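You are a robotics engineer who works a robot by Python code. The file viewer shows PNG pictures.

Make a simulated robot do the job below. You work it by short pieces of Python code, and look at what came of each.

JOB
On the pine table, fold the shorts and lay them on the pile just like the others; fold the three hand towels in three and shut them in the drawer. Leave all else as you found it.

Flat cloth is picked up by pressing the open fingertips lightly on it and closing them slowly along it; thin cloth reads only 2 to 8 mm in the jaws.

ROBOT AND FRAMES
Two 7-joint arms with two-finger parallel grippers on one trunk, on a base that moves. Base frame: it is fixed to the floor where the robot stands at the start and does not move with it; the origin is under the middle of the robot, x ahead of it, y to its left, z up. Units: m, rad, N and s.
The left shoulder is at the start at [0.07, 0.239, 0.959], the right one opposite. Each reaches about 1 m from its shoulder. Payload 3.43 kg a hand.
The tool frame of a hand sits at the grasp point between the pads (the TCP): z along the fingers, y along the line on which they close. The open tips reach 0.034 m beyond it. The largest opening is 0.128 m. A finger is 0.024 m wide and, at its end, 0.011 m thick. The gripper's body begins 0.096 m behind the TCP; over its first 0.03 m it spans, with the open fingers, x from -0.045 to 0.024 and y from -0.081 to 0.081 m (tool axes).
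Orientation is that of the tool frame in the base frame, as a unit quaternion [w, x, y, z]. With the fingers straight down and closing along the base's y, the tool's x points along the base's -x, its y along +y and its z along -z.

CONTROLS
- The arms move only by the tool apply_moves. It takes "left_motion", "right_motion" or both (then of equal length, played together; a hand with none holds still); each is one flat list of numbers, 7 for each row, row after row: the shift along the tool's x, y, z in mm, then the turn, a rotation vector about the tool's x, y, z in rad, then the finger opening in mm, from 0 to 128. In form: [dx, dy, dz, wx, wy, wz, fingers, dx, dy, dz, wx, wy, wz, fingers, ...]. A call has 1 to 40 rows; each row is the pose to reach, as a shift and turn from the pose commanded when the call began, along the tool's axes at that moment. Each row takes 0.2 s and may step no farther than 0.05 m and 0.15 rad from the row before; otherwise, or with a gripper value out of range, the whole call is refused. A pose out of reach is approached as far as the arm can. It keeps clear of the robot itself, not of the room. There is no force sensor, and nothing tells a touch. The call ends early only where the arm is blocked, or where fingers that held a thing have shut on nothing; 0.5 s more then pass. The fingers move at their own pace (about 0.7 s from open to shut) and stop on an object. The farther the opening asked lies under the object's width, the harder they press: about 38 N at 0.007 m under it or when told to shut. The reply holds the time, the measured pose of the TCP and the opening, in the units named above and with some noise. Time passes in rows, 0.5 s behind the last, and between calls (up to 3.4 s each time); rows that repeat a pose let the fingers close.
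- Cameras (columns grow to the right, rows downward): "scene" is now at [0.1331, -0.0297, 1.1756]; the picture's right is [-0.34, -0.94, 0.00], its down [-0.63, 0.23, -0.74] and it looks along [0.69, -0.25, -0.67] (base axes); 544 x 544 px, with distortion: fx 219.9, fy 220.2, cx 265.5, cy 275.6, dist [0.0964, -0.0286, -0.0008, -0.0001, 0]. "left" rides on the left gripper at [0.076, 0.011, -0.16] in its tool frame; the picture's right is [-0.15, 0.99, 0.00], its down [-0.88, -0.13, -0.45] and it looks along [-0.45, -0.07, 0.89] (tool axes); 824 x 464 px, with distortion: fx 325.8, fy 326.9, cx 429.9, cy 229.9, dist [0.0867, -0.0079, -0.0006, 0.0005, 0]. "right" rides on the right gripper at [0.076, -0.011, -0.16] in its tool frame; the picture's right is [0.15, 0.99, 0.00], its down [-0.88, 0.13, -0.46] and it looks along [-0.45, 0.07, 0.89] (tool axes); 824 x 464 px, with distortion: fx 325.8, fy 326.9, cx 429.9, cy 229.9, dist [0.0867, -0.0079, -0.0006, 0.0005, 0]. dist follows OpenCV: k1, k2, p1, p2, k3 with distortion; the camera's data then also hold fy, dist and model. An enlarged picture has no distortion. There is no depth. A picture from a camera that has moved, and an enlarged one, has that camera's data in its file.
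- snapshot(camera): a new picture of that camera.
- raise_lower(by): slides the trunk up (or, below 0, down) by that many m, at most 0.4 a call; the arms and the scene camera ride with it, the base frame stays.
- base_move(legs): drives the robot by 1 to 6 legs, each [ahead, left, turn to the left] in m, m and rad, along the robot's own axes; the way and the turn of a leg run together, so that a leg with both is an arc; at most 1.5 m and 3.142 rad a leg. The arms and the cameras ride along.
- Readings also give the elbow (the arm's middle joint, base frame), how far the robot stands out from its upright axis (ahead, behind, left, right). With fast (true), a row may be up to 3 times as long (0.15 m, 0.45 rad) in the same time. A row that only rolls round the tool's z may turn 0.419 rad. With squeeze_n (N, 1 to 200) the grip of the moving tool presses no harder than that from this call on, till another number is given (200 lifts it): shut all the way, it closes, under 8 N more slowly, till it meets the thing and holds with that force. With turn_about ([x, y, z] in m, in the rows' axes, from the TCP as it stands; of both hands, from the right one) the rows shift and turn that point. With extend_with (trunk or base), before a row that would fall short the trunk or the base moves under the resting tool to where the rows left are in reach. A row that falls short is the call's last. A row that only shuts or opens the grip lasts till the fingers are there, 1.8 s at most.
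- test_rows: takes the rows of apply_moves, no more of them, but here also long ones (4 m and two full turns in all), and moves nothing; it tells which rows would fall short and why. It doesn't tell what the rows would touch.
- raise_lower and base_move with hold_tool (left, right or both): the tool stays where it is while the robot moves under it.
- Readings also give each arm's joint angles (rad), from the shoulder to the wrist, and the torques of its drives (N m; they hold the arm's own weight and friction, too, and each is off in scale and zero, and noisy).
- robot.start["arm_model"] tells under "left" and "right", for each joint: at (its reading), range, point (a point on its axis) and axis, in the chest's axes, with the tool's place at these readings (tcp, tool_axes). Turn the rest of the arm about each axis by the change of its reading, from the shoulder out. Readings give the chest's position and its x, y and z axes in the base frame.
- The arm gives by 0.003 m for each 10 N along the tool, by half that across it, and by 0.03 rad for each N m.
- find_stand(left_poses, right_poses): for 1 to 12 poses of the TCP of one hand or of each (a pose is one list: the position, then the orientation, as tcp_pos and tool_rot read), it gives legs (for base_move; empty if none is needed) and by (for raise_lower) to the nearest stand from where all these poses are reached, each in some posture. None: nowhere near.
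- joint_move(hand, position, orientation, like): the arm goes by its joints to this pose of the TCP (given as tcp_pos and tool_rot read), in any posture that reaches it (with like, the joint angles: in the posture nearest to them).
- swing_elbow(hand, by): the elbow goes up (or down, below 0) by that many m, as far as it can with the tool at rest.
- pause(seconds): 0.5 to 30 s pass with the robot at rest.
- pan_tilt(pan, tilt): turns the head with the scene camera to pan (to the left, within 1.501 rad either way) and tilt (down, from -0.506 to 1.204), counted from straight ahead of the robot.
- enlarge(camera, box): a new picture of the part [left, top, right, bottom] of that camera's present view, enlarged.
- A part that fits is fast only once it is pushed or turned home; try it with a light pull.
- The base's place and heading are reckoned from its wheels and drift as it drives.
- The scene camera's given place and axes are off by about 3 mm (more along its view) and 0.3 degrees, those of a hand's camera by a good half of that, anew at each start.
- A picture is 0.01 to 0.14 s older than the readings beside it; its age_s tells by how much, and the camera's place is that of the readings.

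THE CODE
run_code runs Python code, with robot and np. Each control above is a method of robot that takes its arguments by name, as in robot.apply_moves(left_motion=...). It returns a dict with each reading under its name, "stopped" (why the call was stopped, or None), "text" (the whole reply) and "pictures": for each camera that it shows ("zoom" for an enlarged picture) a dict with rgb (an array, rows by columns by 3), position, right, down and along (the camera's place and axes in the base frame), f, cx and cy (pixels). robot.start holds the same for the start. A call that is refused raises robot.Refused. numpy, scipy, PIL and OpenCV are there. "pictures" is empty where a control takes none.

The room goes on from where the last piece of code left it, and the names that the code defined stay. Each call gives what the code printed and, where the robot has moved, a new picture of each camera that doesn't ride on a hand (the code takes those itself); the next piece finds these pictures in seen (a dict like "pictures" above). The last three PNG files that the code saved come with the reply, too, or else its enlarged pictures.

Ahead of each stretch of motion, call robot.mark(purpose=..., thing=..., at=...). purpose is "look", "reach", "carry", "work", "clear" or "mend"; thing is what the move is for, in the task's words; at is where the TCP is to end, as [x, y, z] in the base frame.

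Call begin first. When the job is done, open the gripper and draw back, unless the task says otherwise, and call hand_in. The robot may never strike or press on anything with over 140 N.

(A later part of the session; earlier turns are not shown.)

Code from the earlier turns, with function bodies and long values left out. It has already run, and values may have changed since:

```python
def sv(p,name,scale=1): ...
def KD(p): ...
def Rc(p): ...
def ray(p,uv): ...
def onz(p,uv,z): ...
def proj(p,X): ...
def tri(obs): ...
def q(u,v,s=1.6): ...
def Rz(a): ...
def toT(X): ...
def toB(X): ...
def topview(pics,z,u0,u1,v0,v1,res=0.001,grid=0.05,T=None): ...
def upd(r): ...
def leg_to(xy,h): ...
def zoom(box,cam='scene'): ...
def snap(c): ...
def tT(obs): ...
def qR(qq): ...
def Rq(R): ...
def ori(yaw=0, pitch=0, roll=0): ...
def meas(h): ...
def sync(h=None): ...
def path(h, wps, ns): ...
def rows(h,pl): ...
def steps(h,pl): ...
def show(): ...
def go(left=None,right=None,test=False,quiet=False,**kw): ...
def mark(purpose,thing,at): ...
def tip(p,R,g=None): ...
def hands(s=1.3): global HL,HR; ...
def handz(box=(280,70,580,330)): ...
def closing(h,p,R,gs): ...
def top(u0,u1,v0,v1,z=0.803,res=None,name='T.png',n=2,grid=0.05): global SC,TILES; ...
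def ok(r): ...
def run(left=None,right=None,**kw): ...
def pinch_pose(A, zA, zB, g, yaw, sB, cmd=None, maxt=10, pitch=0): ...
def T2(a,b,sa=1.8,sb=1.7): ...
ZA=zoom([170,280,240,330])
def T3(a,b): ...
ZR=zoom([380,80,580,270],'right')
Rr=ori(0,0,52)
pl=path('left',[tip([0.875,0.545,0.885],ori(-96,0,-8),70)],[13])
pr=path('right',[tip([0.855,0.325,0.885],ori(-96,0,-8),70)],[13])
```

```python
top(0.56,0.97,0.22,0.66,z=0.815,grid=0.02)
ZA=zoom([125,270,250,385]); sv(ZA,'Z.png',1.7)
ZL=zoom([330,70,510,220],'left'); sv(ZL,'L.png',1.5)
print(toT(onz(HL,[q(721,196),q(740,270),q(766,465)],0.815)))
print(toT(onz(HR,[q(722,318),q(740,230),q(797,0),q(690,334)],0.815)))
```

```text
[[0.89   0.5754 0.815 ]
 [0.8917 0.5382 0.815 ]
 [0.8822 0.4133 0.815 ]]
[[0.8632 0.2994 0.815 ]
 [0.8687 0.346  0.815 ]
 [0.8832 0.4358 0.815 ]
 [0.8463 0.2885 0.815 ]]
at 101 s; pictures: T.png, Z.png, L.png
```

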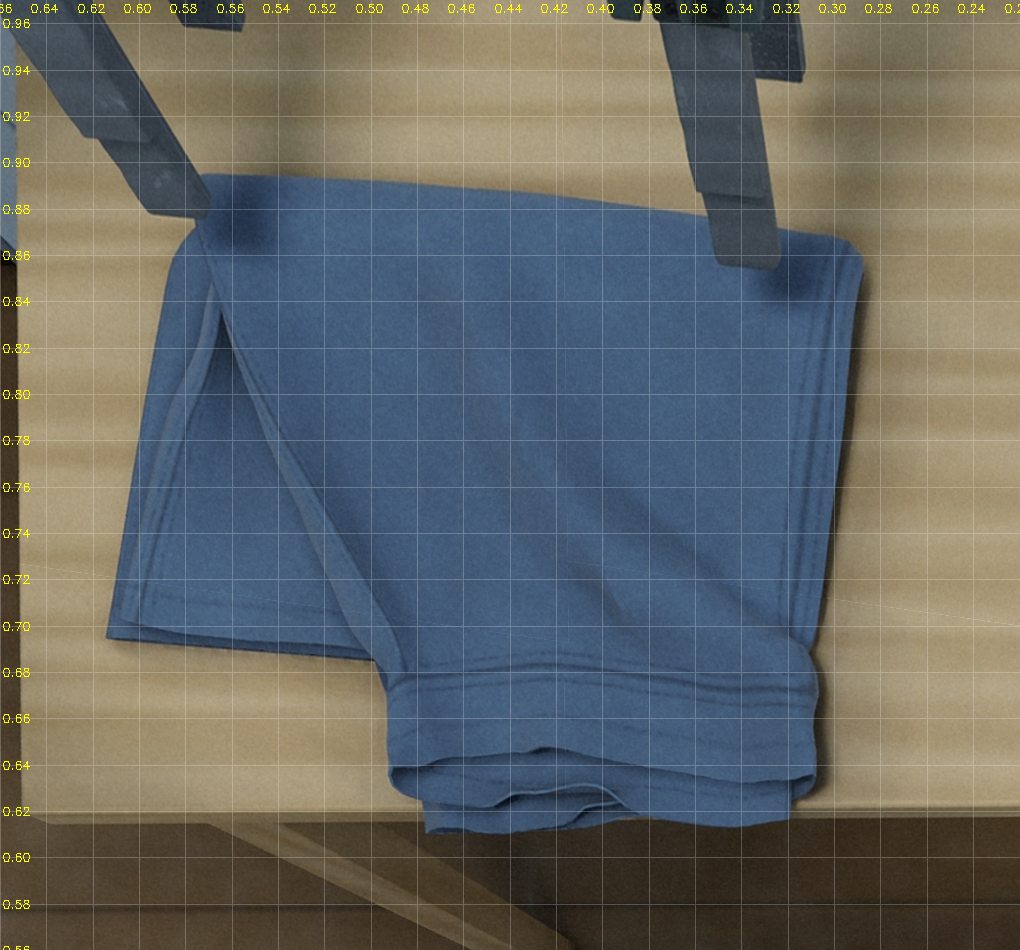

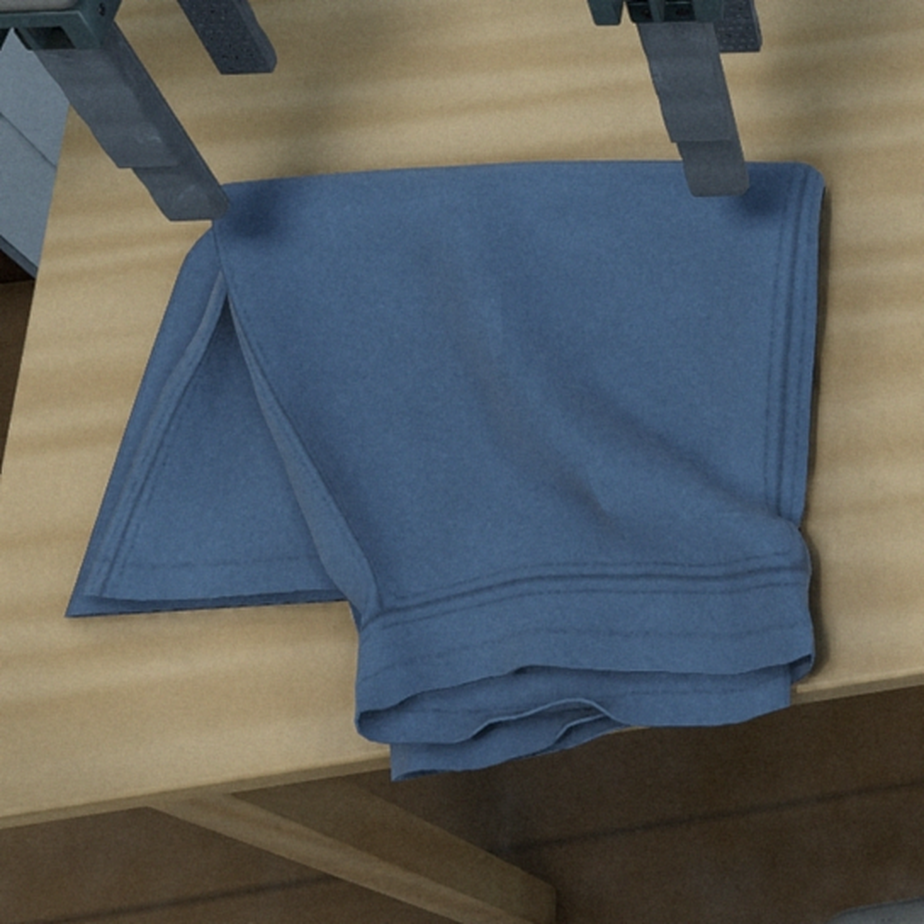

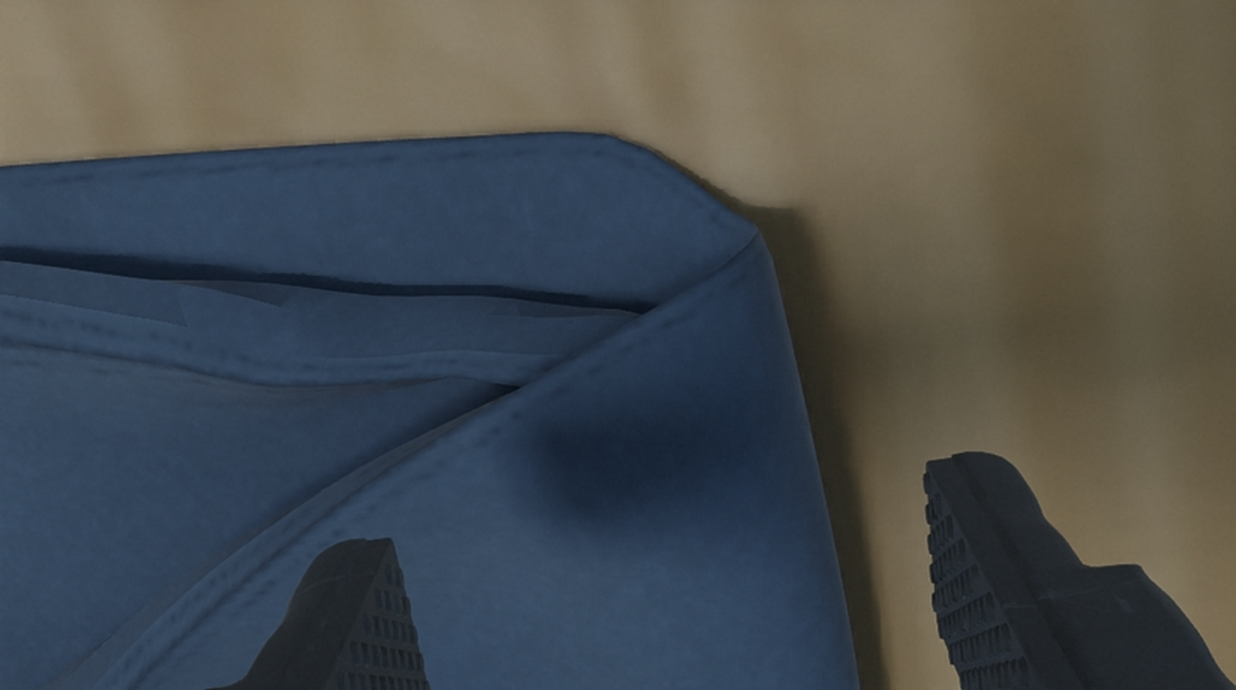

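```python
mark('reach','shorts',[0.85,0.43,0.842])
def pinch_rows(h,A,zA,zB,g0,yaw,sB,ns=(3,3),step=6,maxt=12,gend=20,pre=[],pitch=0):
    p0=pinch_pose(A,zA,zB,g0,yaw,sB,maxt=maxt,pitch=pitch)
    pl=path(h,pre+[(p0[0]+[0,0,0.02],p0[1],g0),p0],list(ns))
    n=int(np.ceil((g0-gend)/step))
    pl+=[pinch_pose(A,zA,zB,g,yaw,sB,maxt=maxt,pitch=pitch) for g in np.linspace(g0,gend,n+1)[1:]]
    pl+=[pinch_pose(A,zA,zB,gend-4,yaw,sB,0,maxt=maxt,pitch=pitch)]*2
    return pl
pl=pinch_rows('left',(0.836,0.537),0.8095,0.802,66,-94,1,gend=24)
pr=pinch_rows('right',(0.814,0.327),0.8095,0.802,66,-97,1,gend=24)
run(pl,pr)
handz(); ZA=zoom([125,270,250,385]); sv(ZA,'Z.png',1.5)
```

```text
left 15 max steps (np.float64(0.0255), 0.03)
right 15 max steps (np.float64(0.0252), 0.03)
every row is in reach
left pos [0.8546 0.5347 0.8459] err mm [ 1.8 -1.1  5.2] rot err 0.004 gap 0.0092 elbow [0.67 0.77 1.14] 
   q [0.944, 0.77, -1.318, 1.681, 1.262, -1.569, -0.771] tq [19.53, 9.69, 6.18, 0.92, -0.12, -0.13, -0.05]
right pos [0.8315 0.3265 0.8447] err mm [0.7 1.6 4. ] rot err 0.008 gap 0.0095 elbow [ 0.79 -0.    1.15] 
   q [1.138, 0.11, -1.646, 1.449, -1.78, 1.412, -0.087] tq [20.75, 2.44, 5.74, 2.27, -0.35, 0.25, 0.02]
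t 104.8 base [0.329  0.2506] 0.003 chest z 1.328
at 105 s; pictures: scene, H.png, Z.png
```

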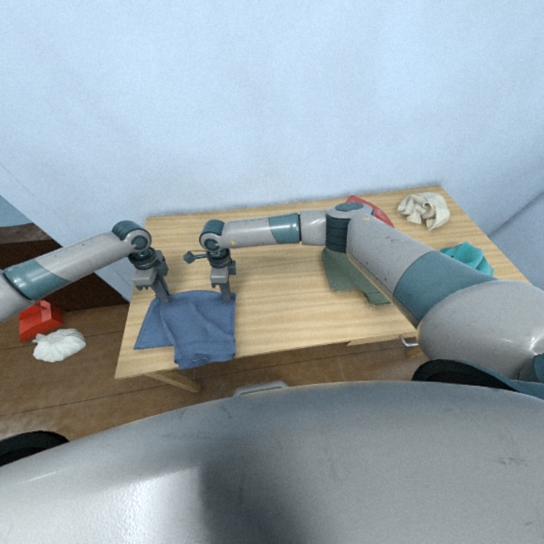

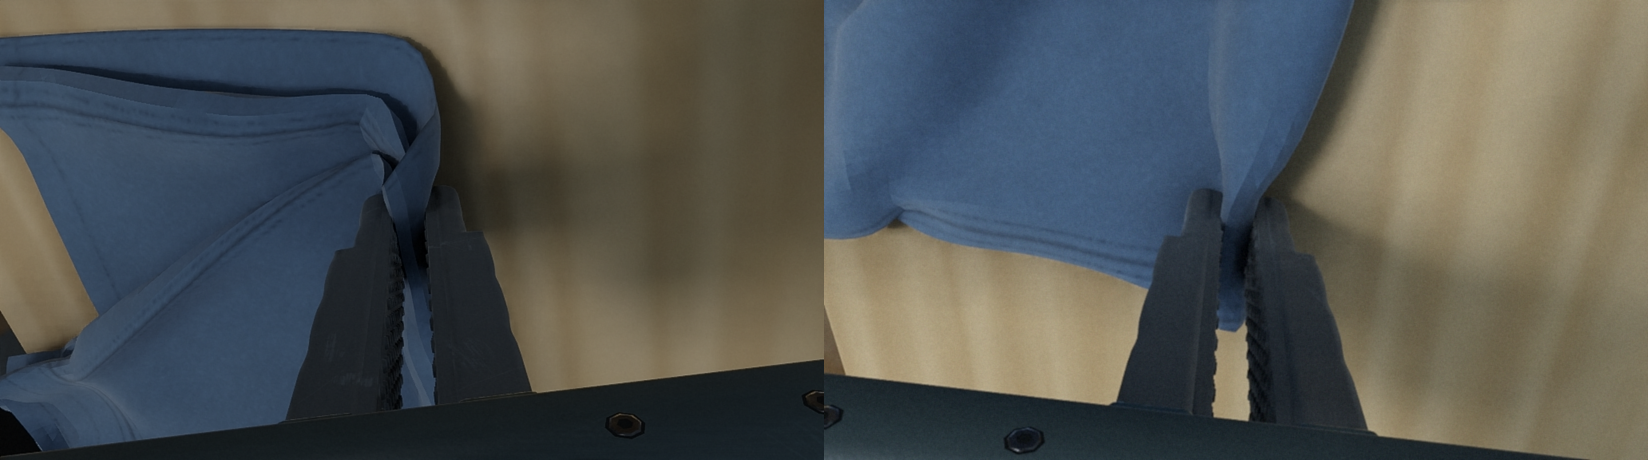

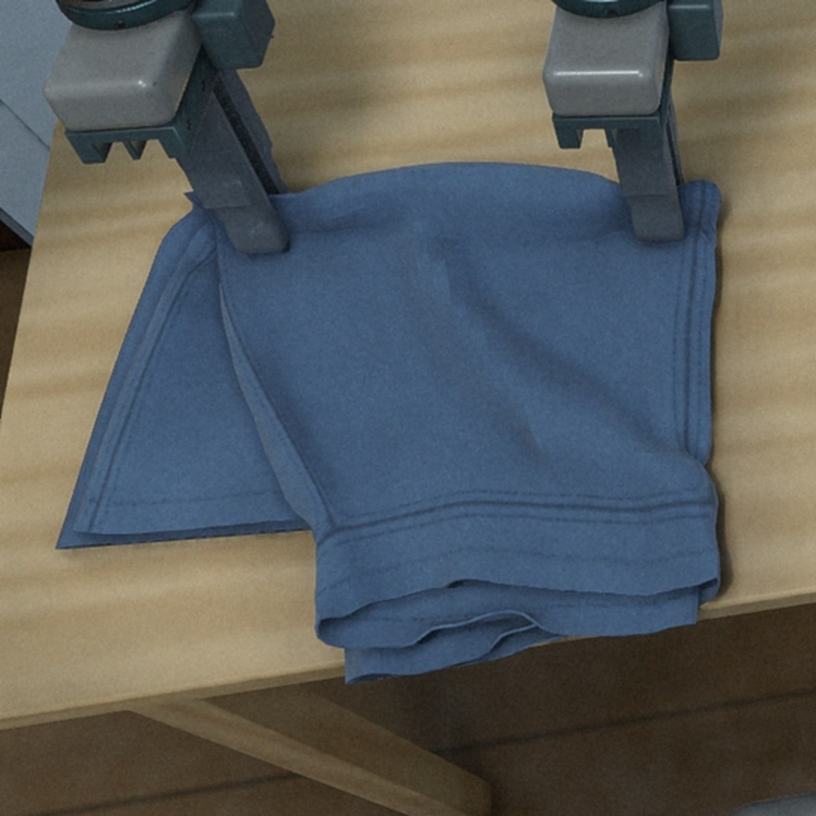

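```python
mark('carry','shorts',[0.82,0.43,0.92])
pl=path('left',[tip([0.828,0.537,0.885],ori(-93,0,-8),0)],[5])
pr=path('right',[tip([0.81,0.326,0.885],ori(-95,0,-8),0)],[5])
run(pl,pr)
handz((250,20,600,330)); ZA=zoom([115,260,250,385]); sv(ZA,'Z.png',1.5)
```

```text
left 5 max steps (np.float64(0.0161), 0.014)
right 5 max steps (np.float64(0.0159), 0.016)
every row is in reach
left pos [0.8333 0.5372 0.9182] err mm [ 0.6  0.4 -0.5] rot err 0.006 gap 0.0084 elbow [0.65 0.8  1.18] 
   q [1.009, 0.871, -1.286, 1.918, 1.3, -1.625, -0.628] tq [23.81, 9.82, 11.79, 1.83, 0.11, 0.05, -0.05]
right pos [0.8151 0.3265 0.9187] err mm [0.4 0.9 0. ] rot err 0.002 gap 0.0092 elbow [ 0.81 -0.01  1.19] 
   q [1.237, 0.138, -1.62, 1.663, -1.773, 1.499, 0.061] tq [25.53, 2.43, 9.98, 3.3, 0.09, 0.0, -0.02]
t 106.9 base [0.329  0.2506] 0.003 chest z 1.3282
at 107 s; pictures: scene, H.png, Z.png
```

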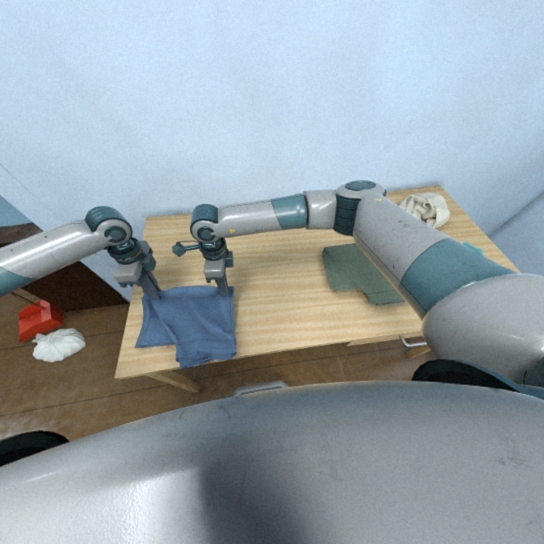

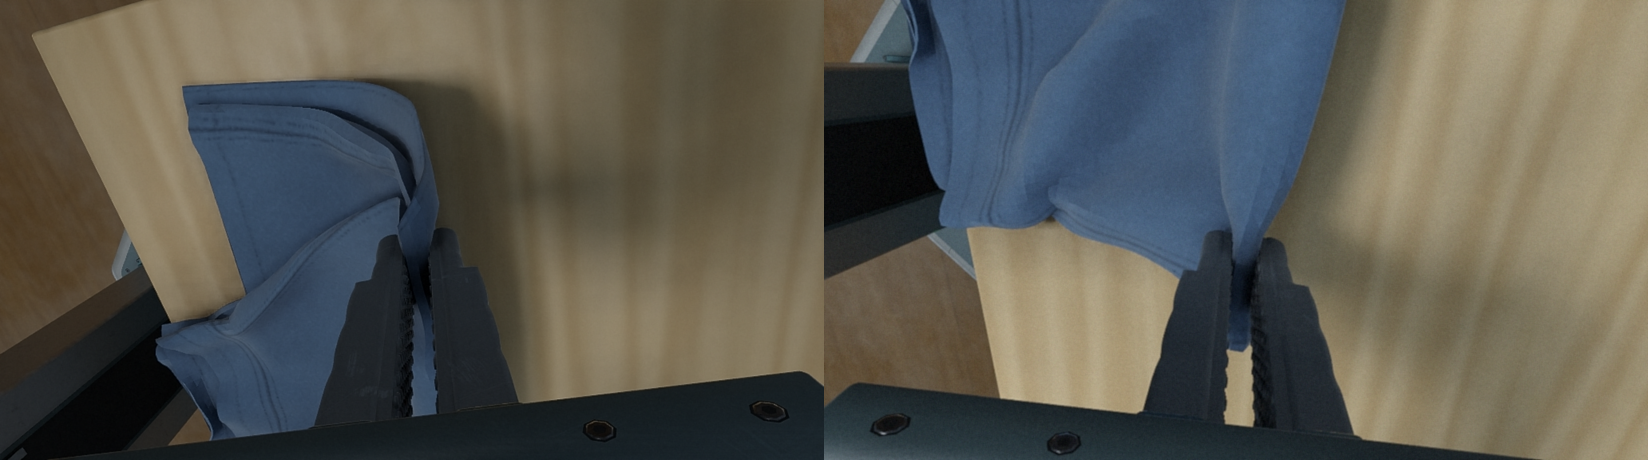

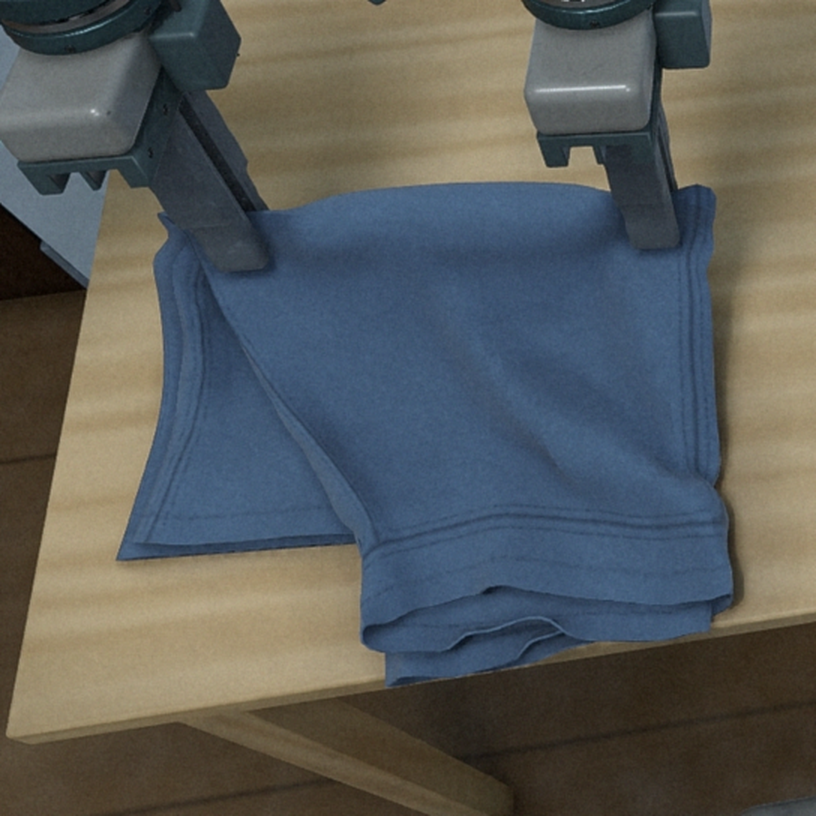

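```python
mark('carry','shorts',[0.77,-0.22,1.12])
Y=ori(-90,0,-4)
pl=path('left',[tip([0.775,0.536,1.0],ori(-92,0,-6),0),tip([0.755,0.515,1.07],Y,0),tip([0.75,0.40,1.09],Y,0)],[6,5,8])
pr=path('right',[tip([0.762,0.324,1.0],ori(-93,0,-6),0),tip([0.752,0.302,1.07],Y,0),tip([0.75,0.187,1.09],Y,0)],[6,5,8])
if run(pl,pr,quiet=True) is not None:
    r=upd(robot.base_move(legs=[[0.0,-0.51,0]])); print(r['stopped']); sync(); show()
    hands(1.2)
```

```text
left 19 max steps (np.float64(0.0244), 0.01)
right 19 max steps (np.float64(0.0243), 0.013)
every row is in reach
None
left pos [ 0.7593 -0.11    1.1237] err mm [0. 0. 0.] rot err 0.000 gap 0.0081 elbow [0.76 0.22 1.3 ] 
   q [1.487, 0.67, -1.358, 2.307, 1.7, -1.728, 0.07] tq [26.57, 0.99, 10.4, -0.78, 0.23, -0.17, 0.03]
right pos [ 0.7599 -0.3227  1.1236] err mm [0. 0. 0.] rot err 0.000 gap 0.009 elbow [ 0.81 -0.65  1.3 ] 
   q [1.496, 0.449, -1.379, 2.225, -1.459, 1.728, 0.225] tq [23.06, 4.43, 9.38, 1.16, 0.15, 0.08, -0.01]
t 115.1 base [ 0.3325 -0.2618] 0.01 chest z 1.327
at 115 s; pictures: scene, L.png, R.png
```

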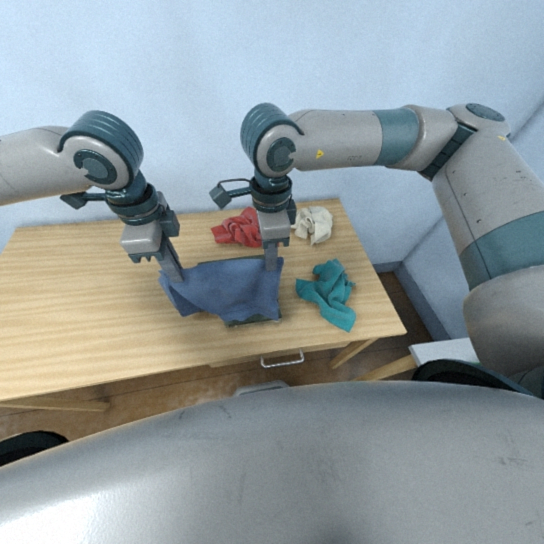

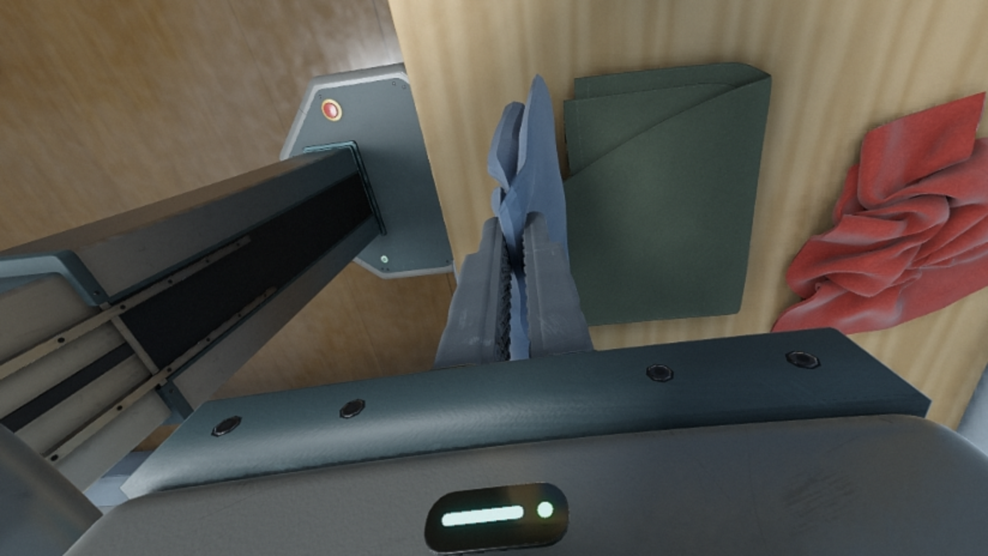

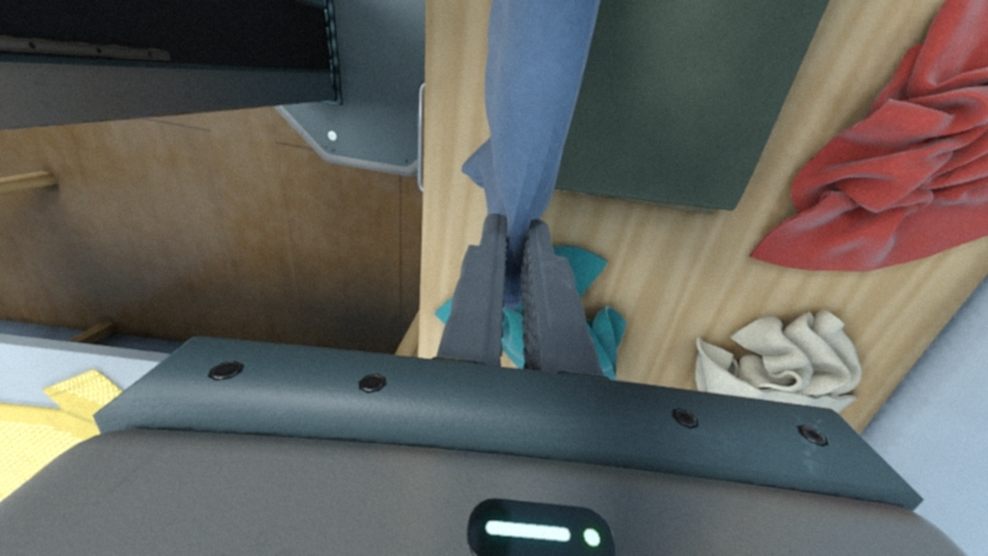

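```python
s=1.2
print('pile L cam',toT(onz(HL,[q(770,74,s),q(741,312,s),q(565,100,s),q(574,79,s),q(590,326,s)],0.824)))
print('pile R cam',toT(onz(HR,[q(733,208,s),q(829,0,s),q(560,190,s)],0.824)))
ZA=zoom([150,235,300,345]); sv(ZA,'Z.png',1.8)
top(0.58,1.35,-0.8,0.1,z=0.803,grid=0.05)
```

```text
pile L cam [[ 0.991  -0.0779  0.824 ]
 [ 0.9982 -0.3521  0.824 ]
 [ 0.7962 -0.0687  0.824 ]
 [ 0.8067 -0.0511  0.824 ]
 [ 0.8069 -0.3579  0.824 ]]
pile R cam [[ 0.9915 -0.3509  0.824 ]
 [ 0.9929 -0.1627  0.824 ]
 [ 0.795  -0.3604  0.824 ]]
at 115 s; pictures: Z.png, T.png
```

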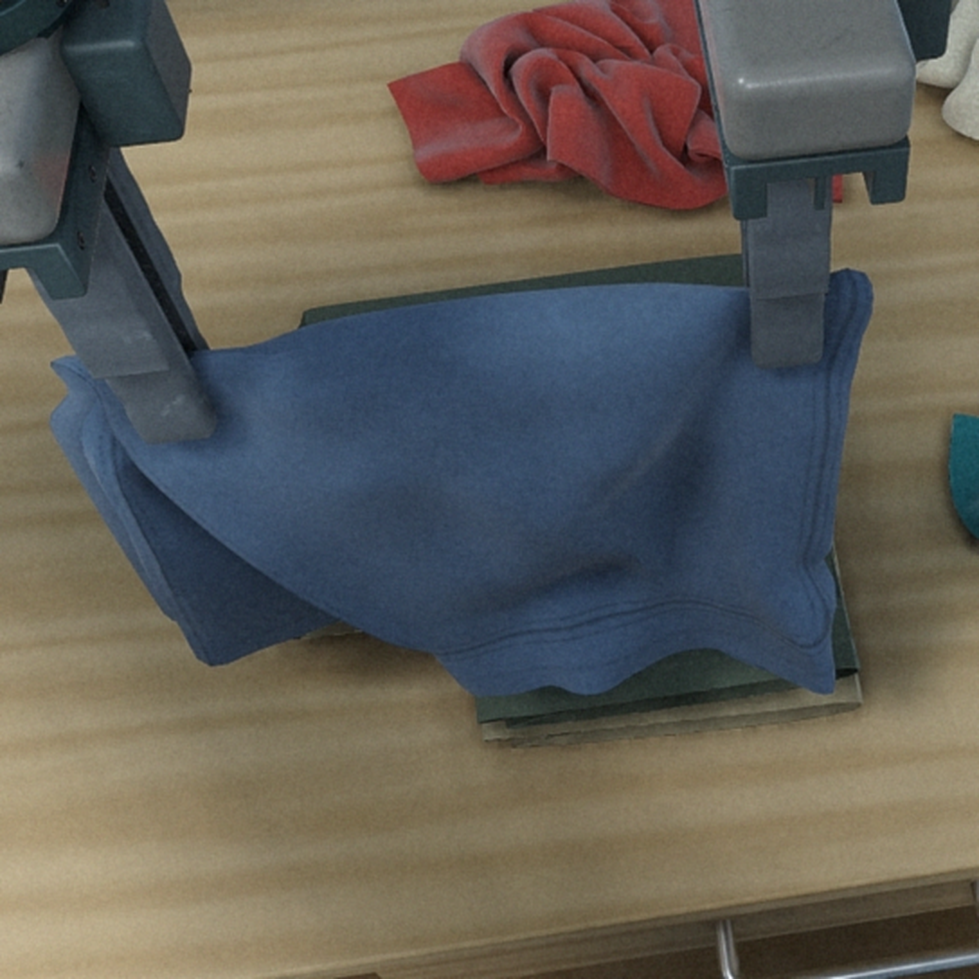

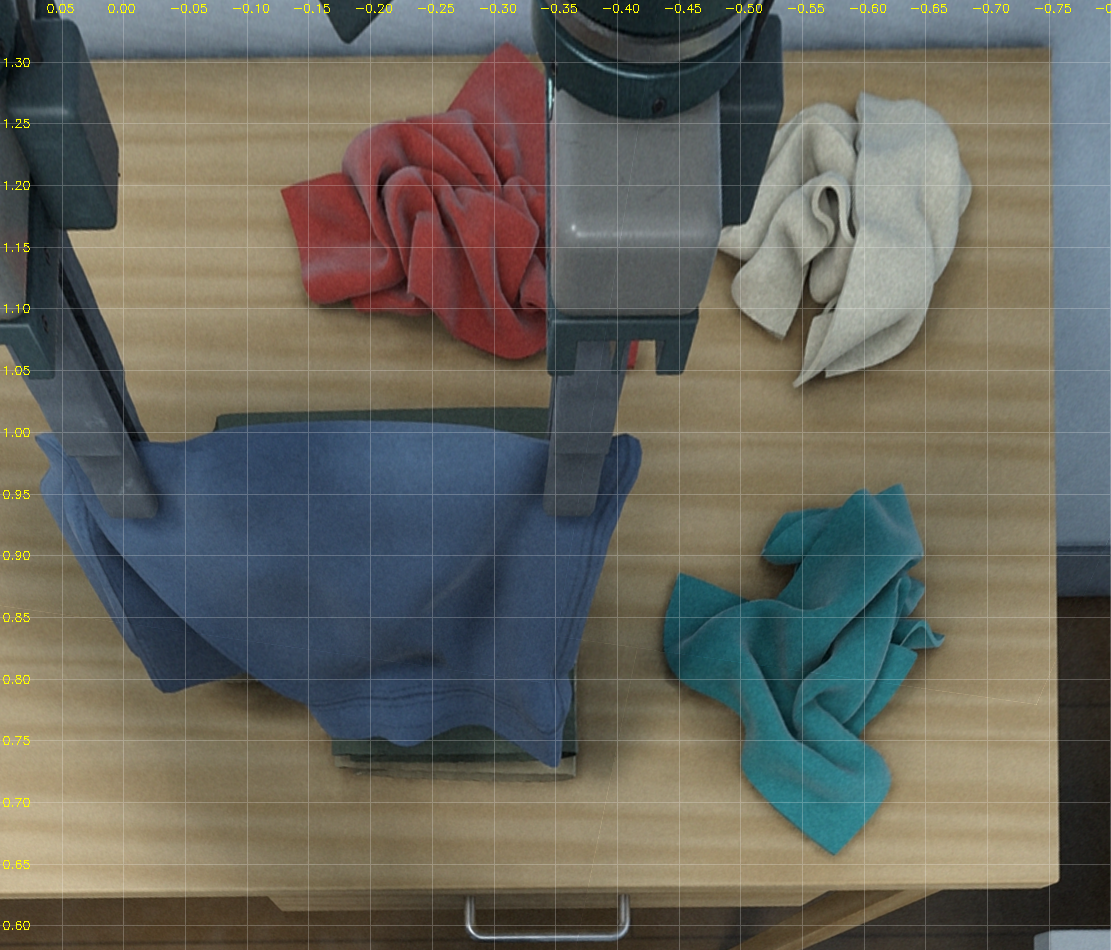

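```python
mark('carry','shorts',[0.965,-0.216,0.878])
def lay(v,du=0): return [tip([0.753+du,v,1.045],ori(-90,0,-4),0),tip([0.805+du,v,0.995],ori(-90,0,-10),0),tip([0.872+du,v,0.93],ori(-90,0,-17),0),tip([0.93+du,v,0.872],ori(-90,0,-23),0),tip([0.95+du,v,0.848],ori(-90,0,-26),0)]
run(path('left',lay(-0.109,0.002),[3,4,5,5,3]),path('right',lay(-0.321,-0.002),[3,4,5,5,3]))
ZA=zoom([150,215,310,345]); sv(ZA,'Z.png',1.8); hands(1.2)
```

```text
left 20 max steps (np.float64(0.0219), 0.026)
right 20 max steps (np.float64(0.0219), 0.026)
every row is in reach
left pos [ 0.9664 -0.1092  0.8811] err mm [-0.5 -0.2  2.5] rot err 0.007 gap 0.0084 elbow [0.8  0.08 1.18] 
   q [1.213, 0.3, -1.52, 0.995, 1.595, -1.681, -0.881] tq [31.63, 0.86, 8.43, -0.1, -0.19, 0.12, -0.04]
right pos [ 0.9619 -0.3192  0.8808] err mm [-1.   1.8  2.2] rot err 0.006 gap 0.009 elbow [ 0.81 -0.53  1.18] 
   q [1.21, 0.157, -1.52, 0.916, -1.532, 1.676, -0.799] tq [26.89, 4.05, 5.2, 1.79, -0.84, -0.05, 0.05]
t 119.7 base [ 0.3325 -0.2619] 0.01 chest z 1.3271
at 120 s; pictures: scene, Z.png, L.png, R.png
```

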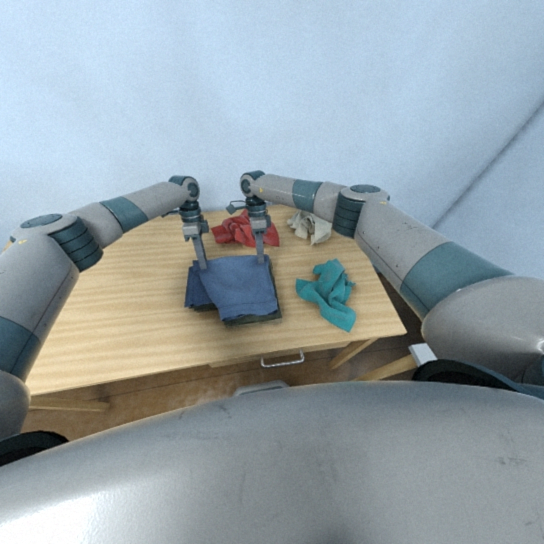

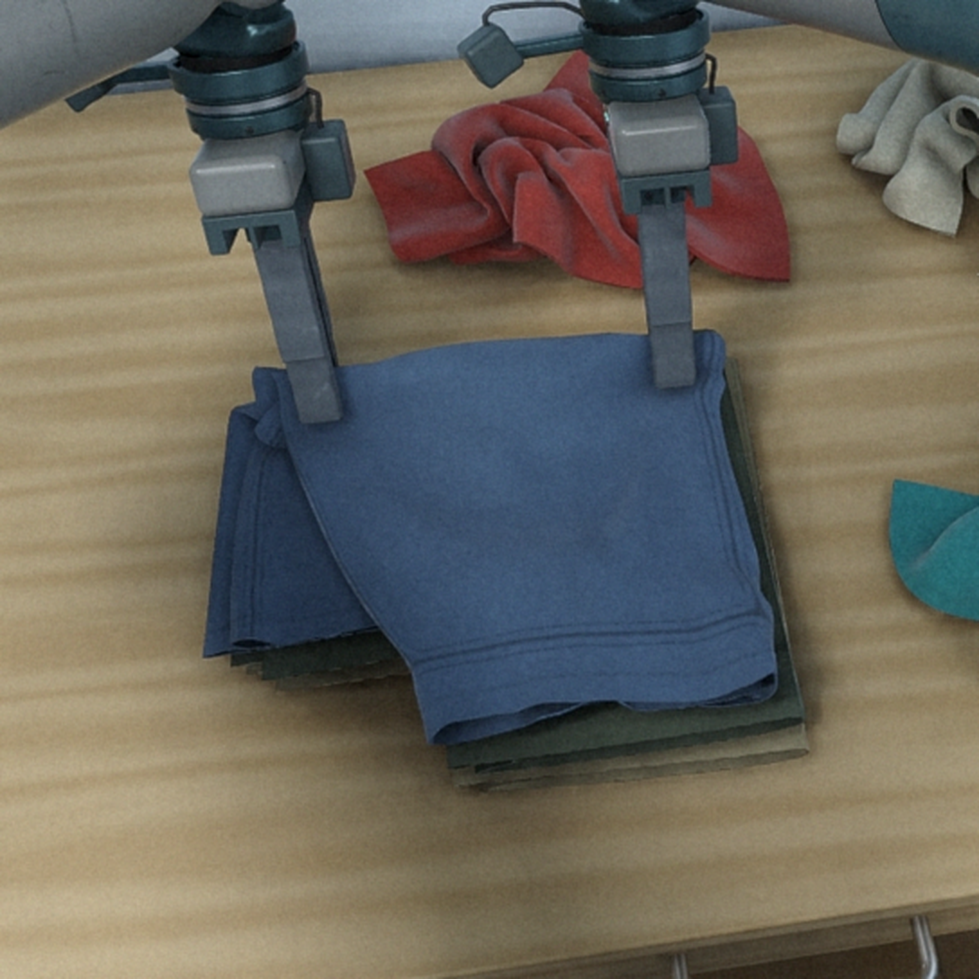

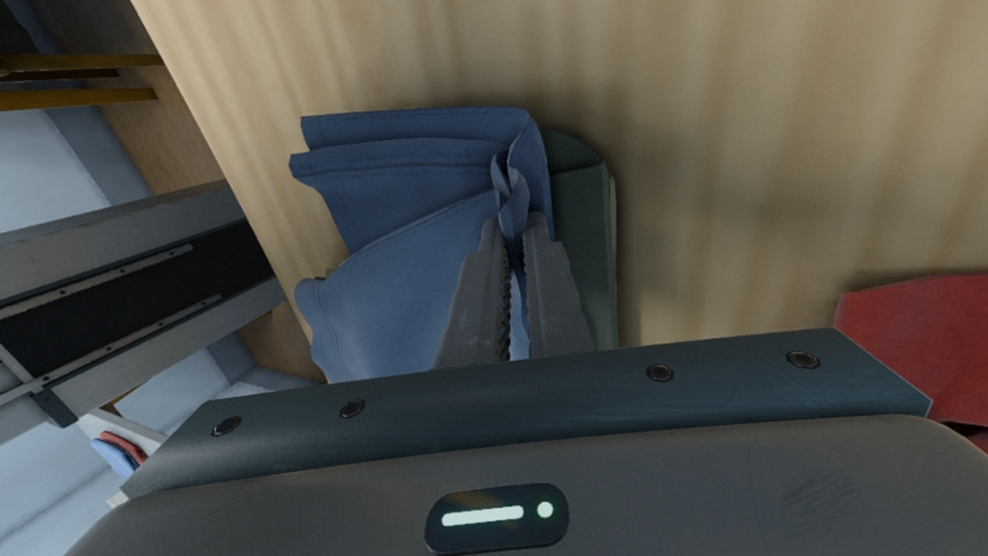

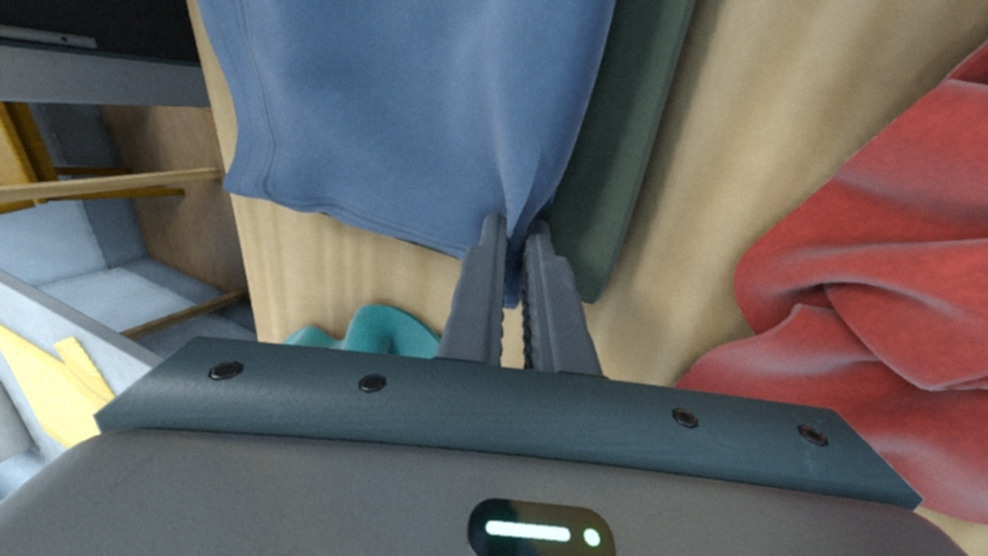

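```python
mark('clear','shorts',[0.99,-0.216,0.96])
def rel(v,du):
    a=[tip([0.957+du,v,0.848],ori(-90,0,-24),24)]*2
    a+=[tip([u+du,v,z],ori(-90,0,r_),24) for u,z,r_ in((0.968,0.849,-19),(0.982,0.849,-14),(0.996,0.850,-9),(1.003,0.858,-5),(1.003,0.88,-2),(1.0,0.91,0),(0.995,0.94,0))]
    return a
run(rel(-0.110,0.002),rel(-0.322,-0.002))
ZA=zoom([165,225,305,345]); sv(ZA,'Z.png',1.8); hands(1.2)
```

```text
left 9 max steps (np.float64(0.0304), 0.087)
right 9 max steps (np.float64(0.0304), 0.087)
every row is in reach
left pos [ 0.9973 -0.1092  0.9741] err mm [0.3 0.8 0.1] rot err 0.002 gap 0.0244 elbow [0.78 0.16 1.24] 
   q [1.337, 0.492, -1.503, 1.511, 1.363, -1.515, -0.562] tq [33.4, 1.97, 12.34, 0.93, 0.19, 0.12, -0.08]
right pos [ 0.9933 -0.3216  0.9735] err mm [ 0.3  0.4 -0.5] rot err 0.006 gap 0.0241 elbow [ 0.81 -0.61  1.24] 
   q [1.353, 0.349, -1.532, 1.464, -1.773, 1.508, -0.449] tq [28.68, 4.0, 10.18, 2.79, 0.09, -0.05, 0.05]
t 122.7 base [ 0.3325 -0.2619] 0.01 chest z 1.3272
at 123 s; pictures: scene, Z.png, L.png, R.png
```

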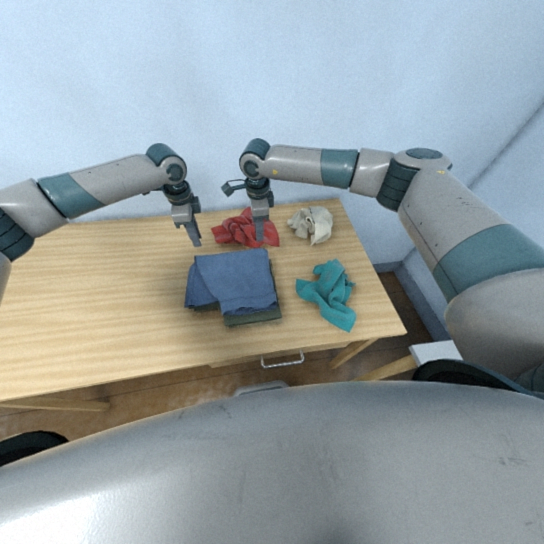

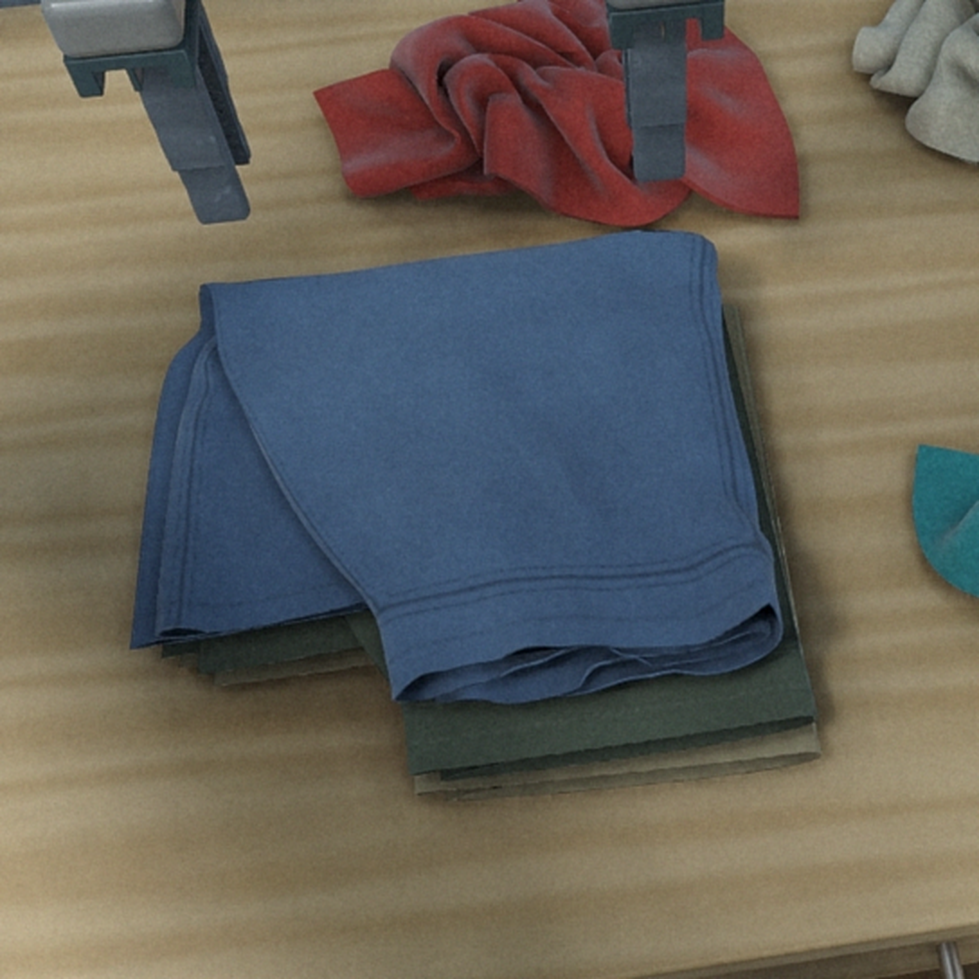

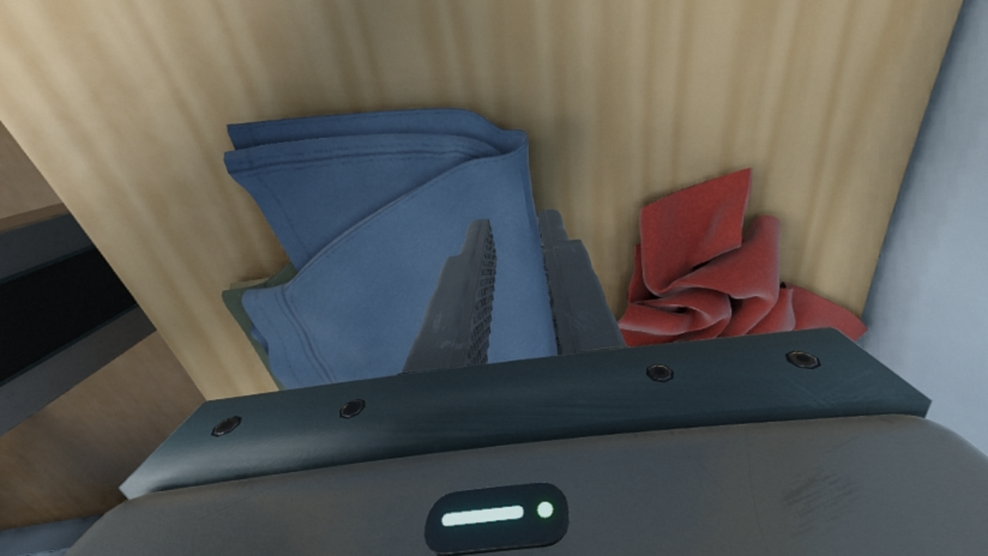

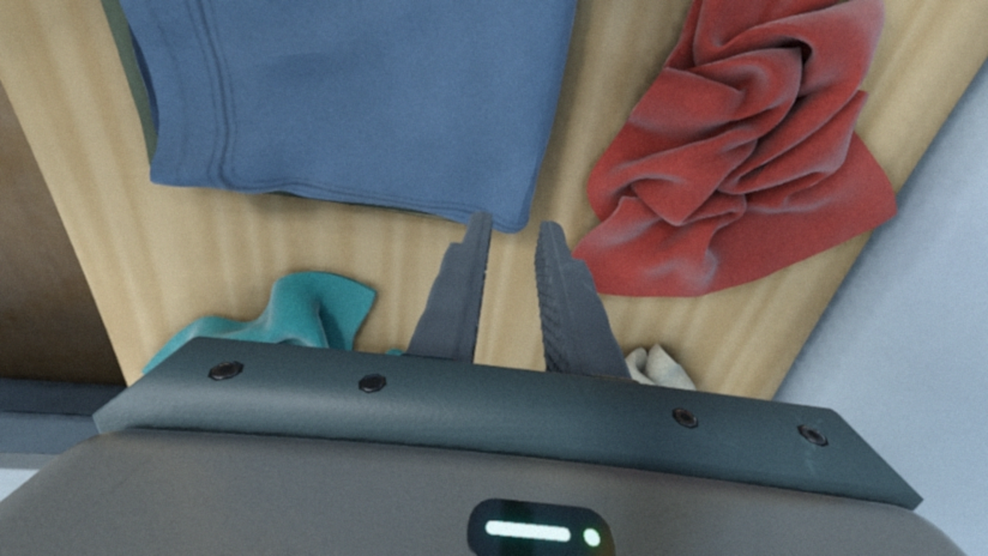

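```python
def T4(a,b,H): return tT([(ZA,q(*a,1.8)),(H,q(*b,1.2))])
print('far left',T4((203,286),(527,131),HL),'hem',T4((131,648),(227,125),HL))
print('far right',T4((705,240),(520,228),HR),'waist right',T4((778,603),(152,182),HR))
print('green waist L',T4((410,774),(222,292),HL))
Zt=zoom([285,250,365,340]); sv(Zt,'Z1.png',1.7)
Zw=zoom([280,195,345,255]); sv(Zw,'Z2.png',1.7)
Zr=zoom([205,195,290,260]); sv(Zr,'Z3.png',1.7)
```

```text
far left (array([ 1.013 , -0.0727,  0.846 ]), [0.0031, 0.0031]) hem (array([ 0.8077, -0.0425,  0.8347]), [0.0016, 0.0016])
far right (array([ 0.9999, -0.3479,  0.855 ]), [0.0018, 0.0018]) waist right (array([ 0.7674, -0.3474,  0.877 ]), [0.0024, 0.0024])
green waist L (array([ 0.7303, -0.1706,  0.8228]), [0.0017, 0.0017])
at 123 s; pictures: Z1.png, Z2.png, Z3.png
```

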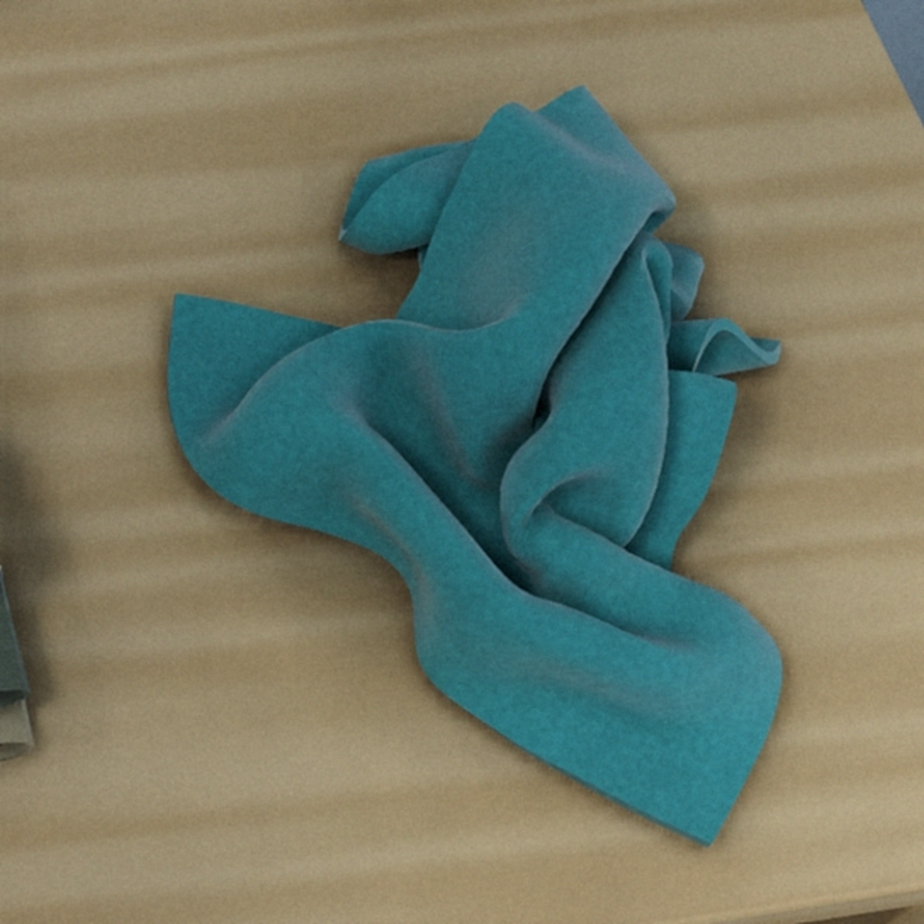

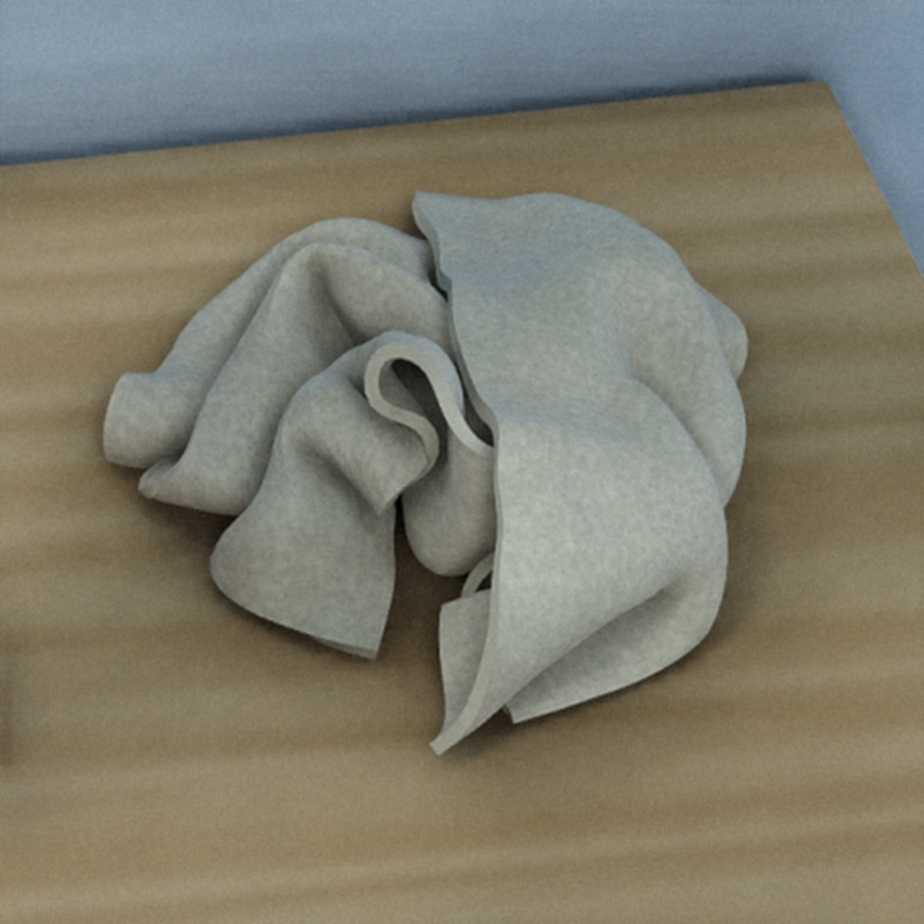

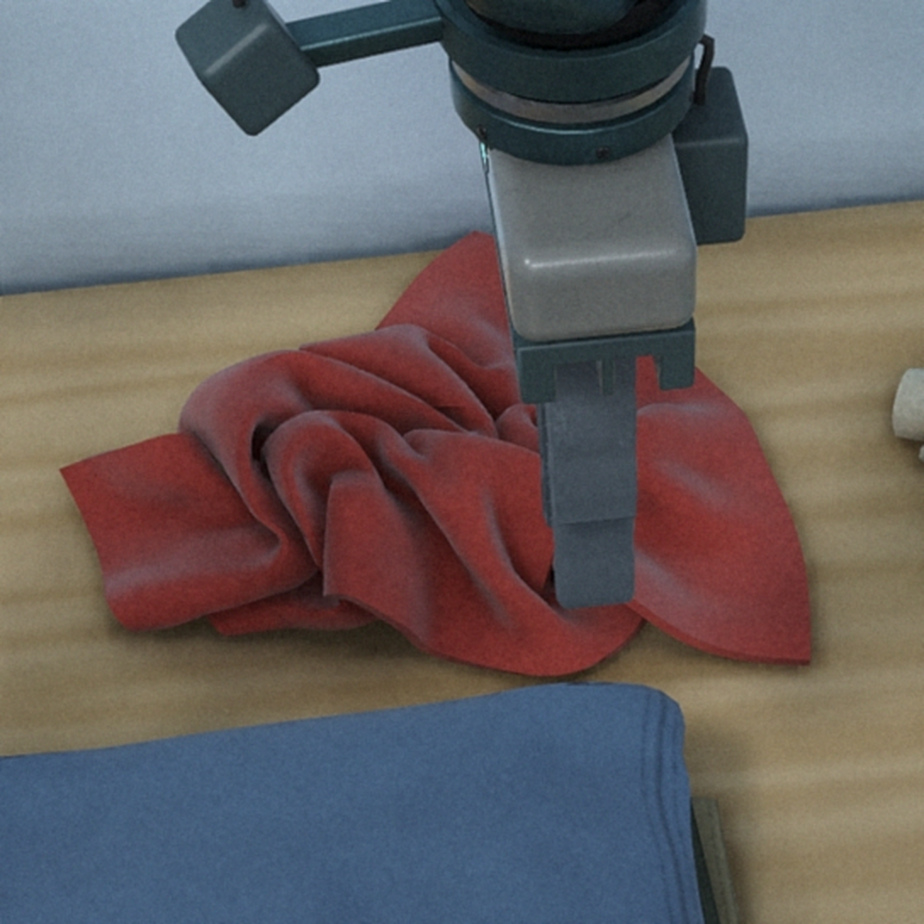

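```python
print(toT(onz(Zt,[q(175,294,1.7),q(168,400,1.7),q(200,475,1.7),q(260,308,1.7),q(710,846,1.7),q(600,790,1.7),q(755,760,1.7)],0.804)))
mark('work','shorts',[0.782,-0.337,0.863])
pr=path('right',[tip([0.83,-0.335,0.915],ori(-90),14),tip([0.782,-0.337,0.875],ori(-90),14),tip([0.782,-0.337,0.829],ori(-90),14)],[5,3,5])
pl=path('left',[tip([0.97,-0.14,0.94],ori(-135),40)],[13])
run(pl,pr)
pr=path('right',[tip([0.778,-0.345,0.89],ori(-92),16),tip([0.73,-0.46,0.90],ori(-110),35),tip([0.68,-0.565,0.865],ori(-125),50)],[3,5,8])
pl=path('left',[tip([0.95,-0.19,0.94],ori(-150),45),tip([0.91,-0.33,0.925],ori(-170),50),tip([0.865,-0.463,0.865],ori(-185),50)],[4,5,7])
go(pl,pr,test=True);
```

```text
[[ 0.8852 -0.4499  0.804 ]
 [ 0.8415 -0.4378  0.804 ]
 [ 0.8103 -0.4425  0.804 ]
 [ 0.8748 -0.4798  0.804 ]
 [ 0.6565 -0.5757  0.804 ]
 [ 0.6794 -0.5465  0.804 ]
 [ 0.6821 -0.6002  0.804 ]]
left 13 max steps (np.float64(0.0031), 0.06)
right 13 max steps (np.float64(0.0413), 0.0)
every row is in reach
left pos [ 0.9694 -0.1399  0.9744] err mm [-0.6  0.1  0.4] rot err 0.002 gap 0.0406 elbow [0.79 0.15 1.25] 
   q [1.363, 0.468, -1.564, 1.588, 1.381, -1.489, -1.239] tq [32.73, 1.75, 12.39, 0.63, 0.22, 0.14, -0.1]
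right pos [ 0.7816 -0.3368  0.8714] err mm [-0.4  0.2  8.4] rot err 0.006 gap 0.014 elbow [ 0.76 -0.67  1.16] 
   q [1.129, 0.497, -1.686, 2.049, -2.07, 1.468, 0.037] tq [14.78, 4.27, 3.5, 0.62, -0.77, -1.15, 0.07]
t 126.6 base [ 0.3325 -0.2619] 0.01 chest z 1.328
left 16 max steps (np.float64(0.0332), 0.07)
right 16 max steps (np.float64(0.0313), 0.063)
every row is in reach
at 127 s; pictures: scene
```

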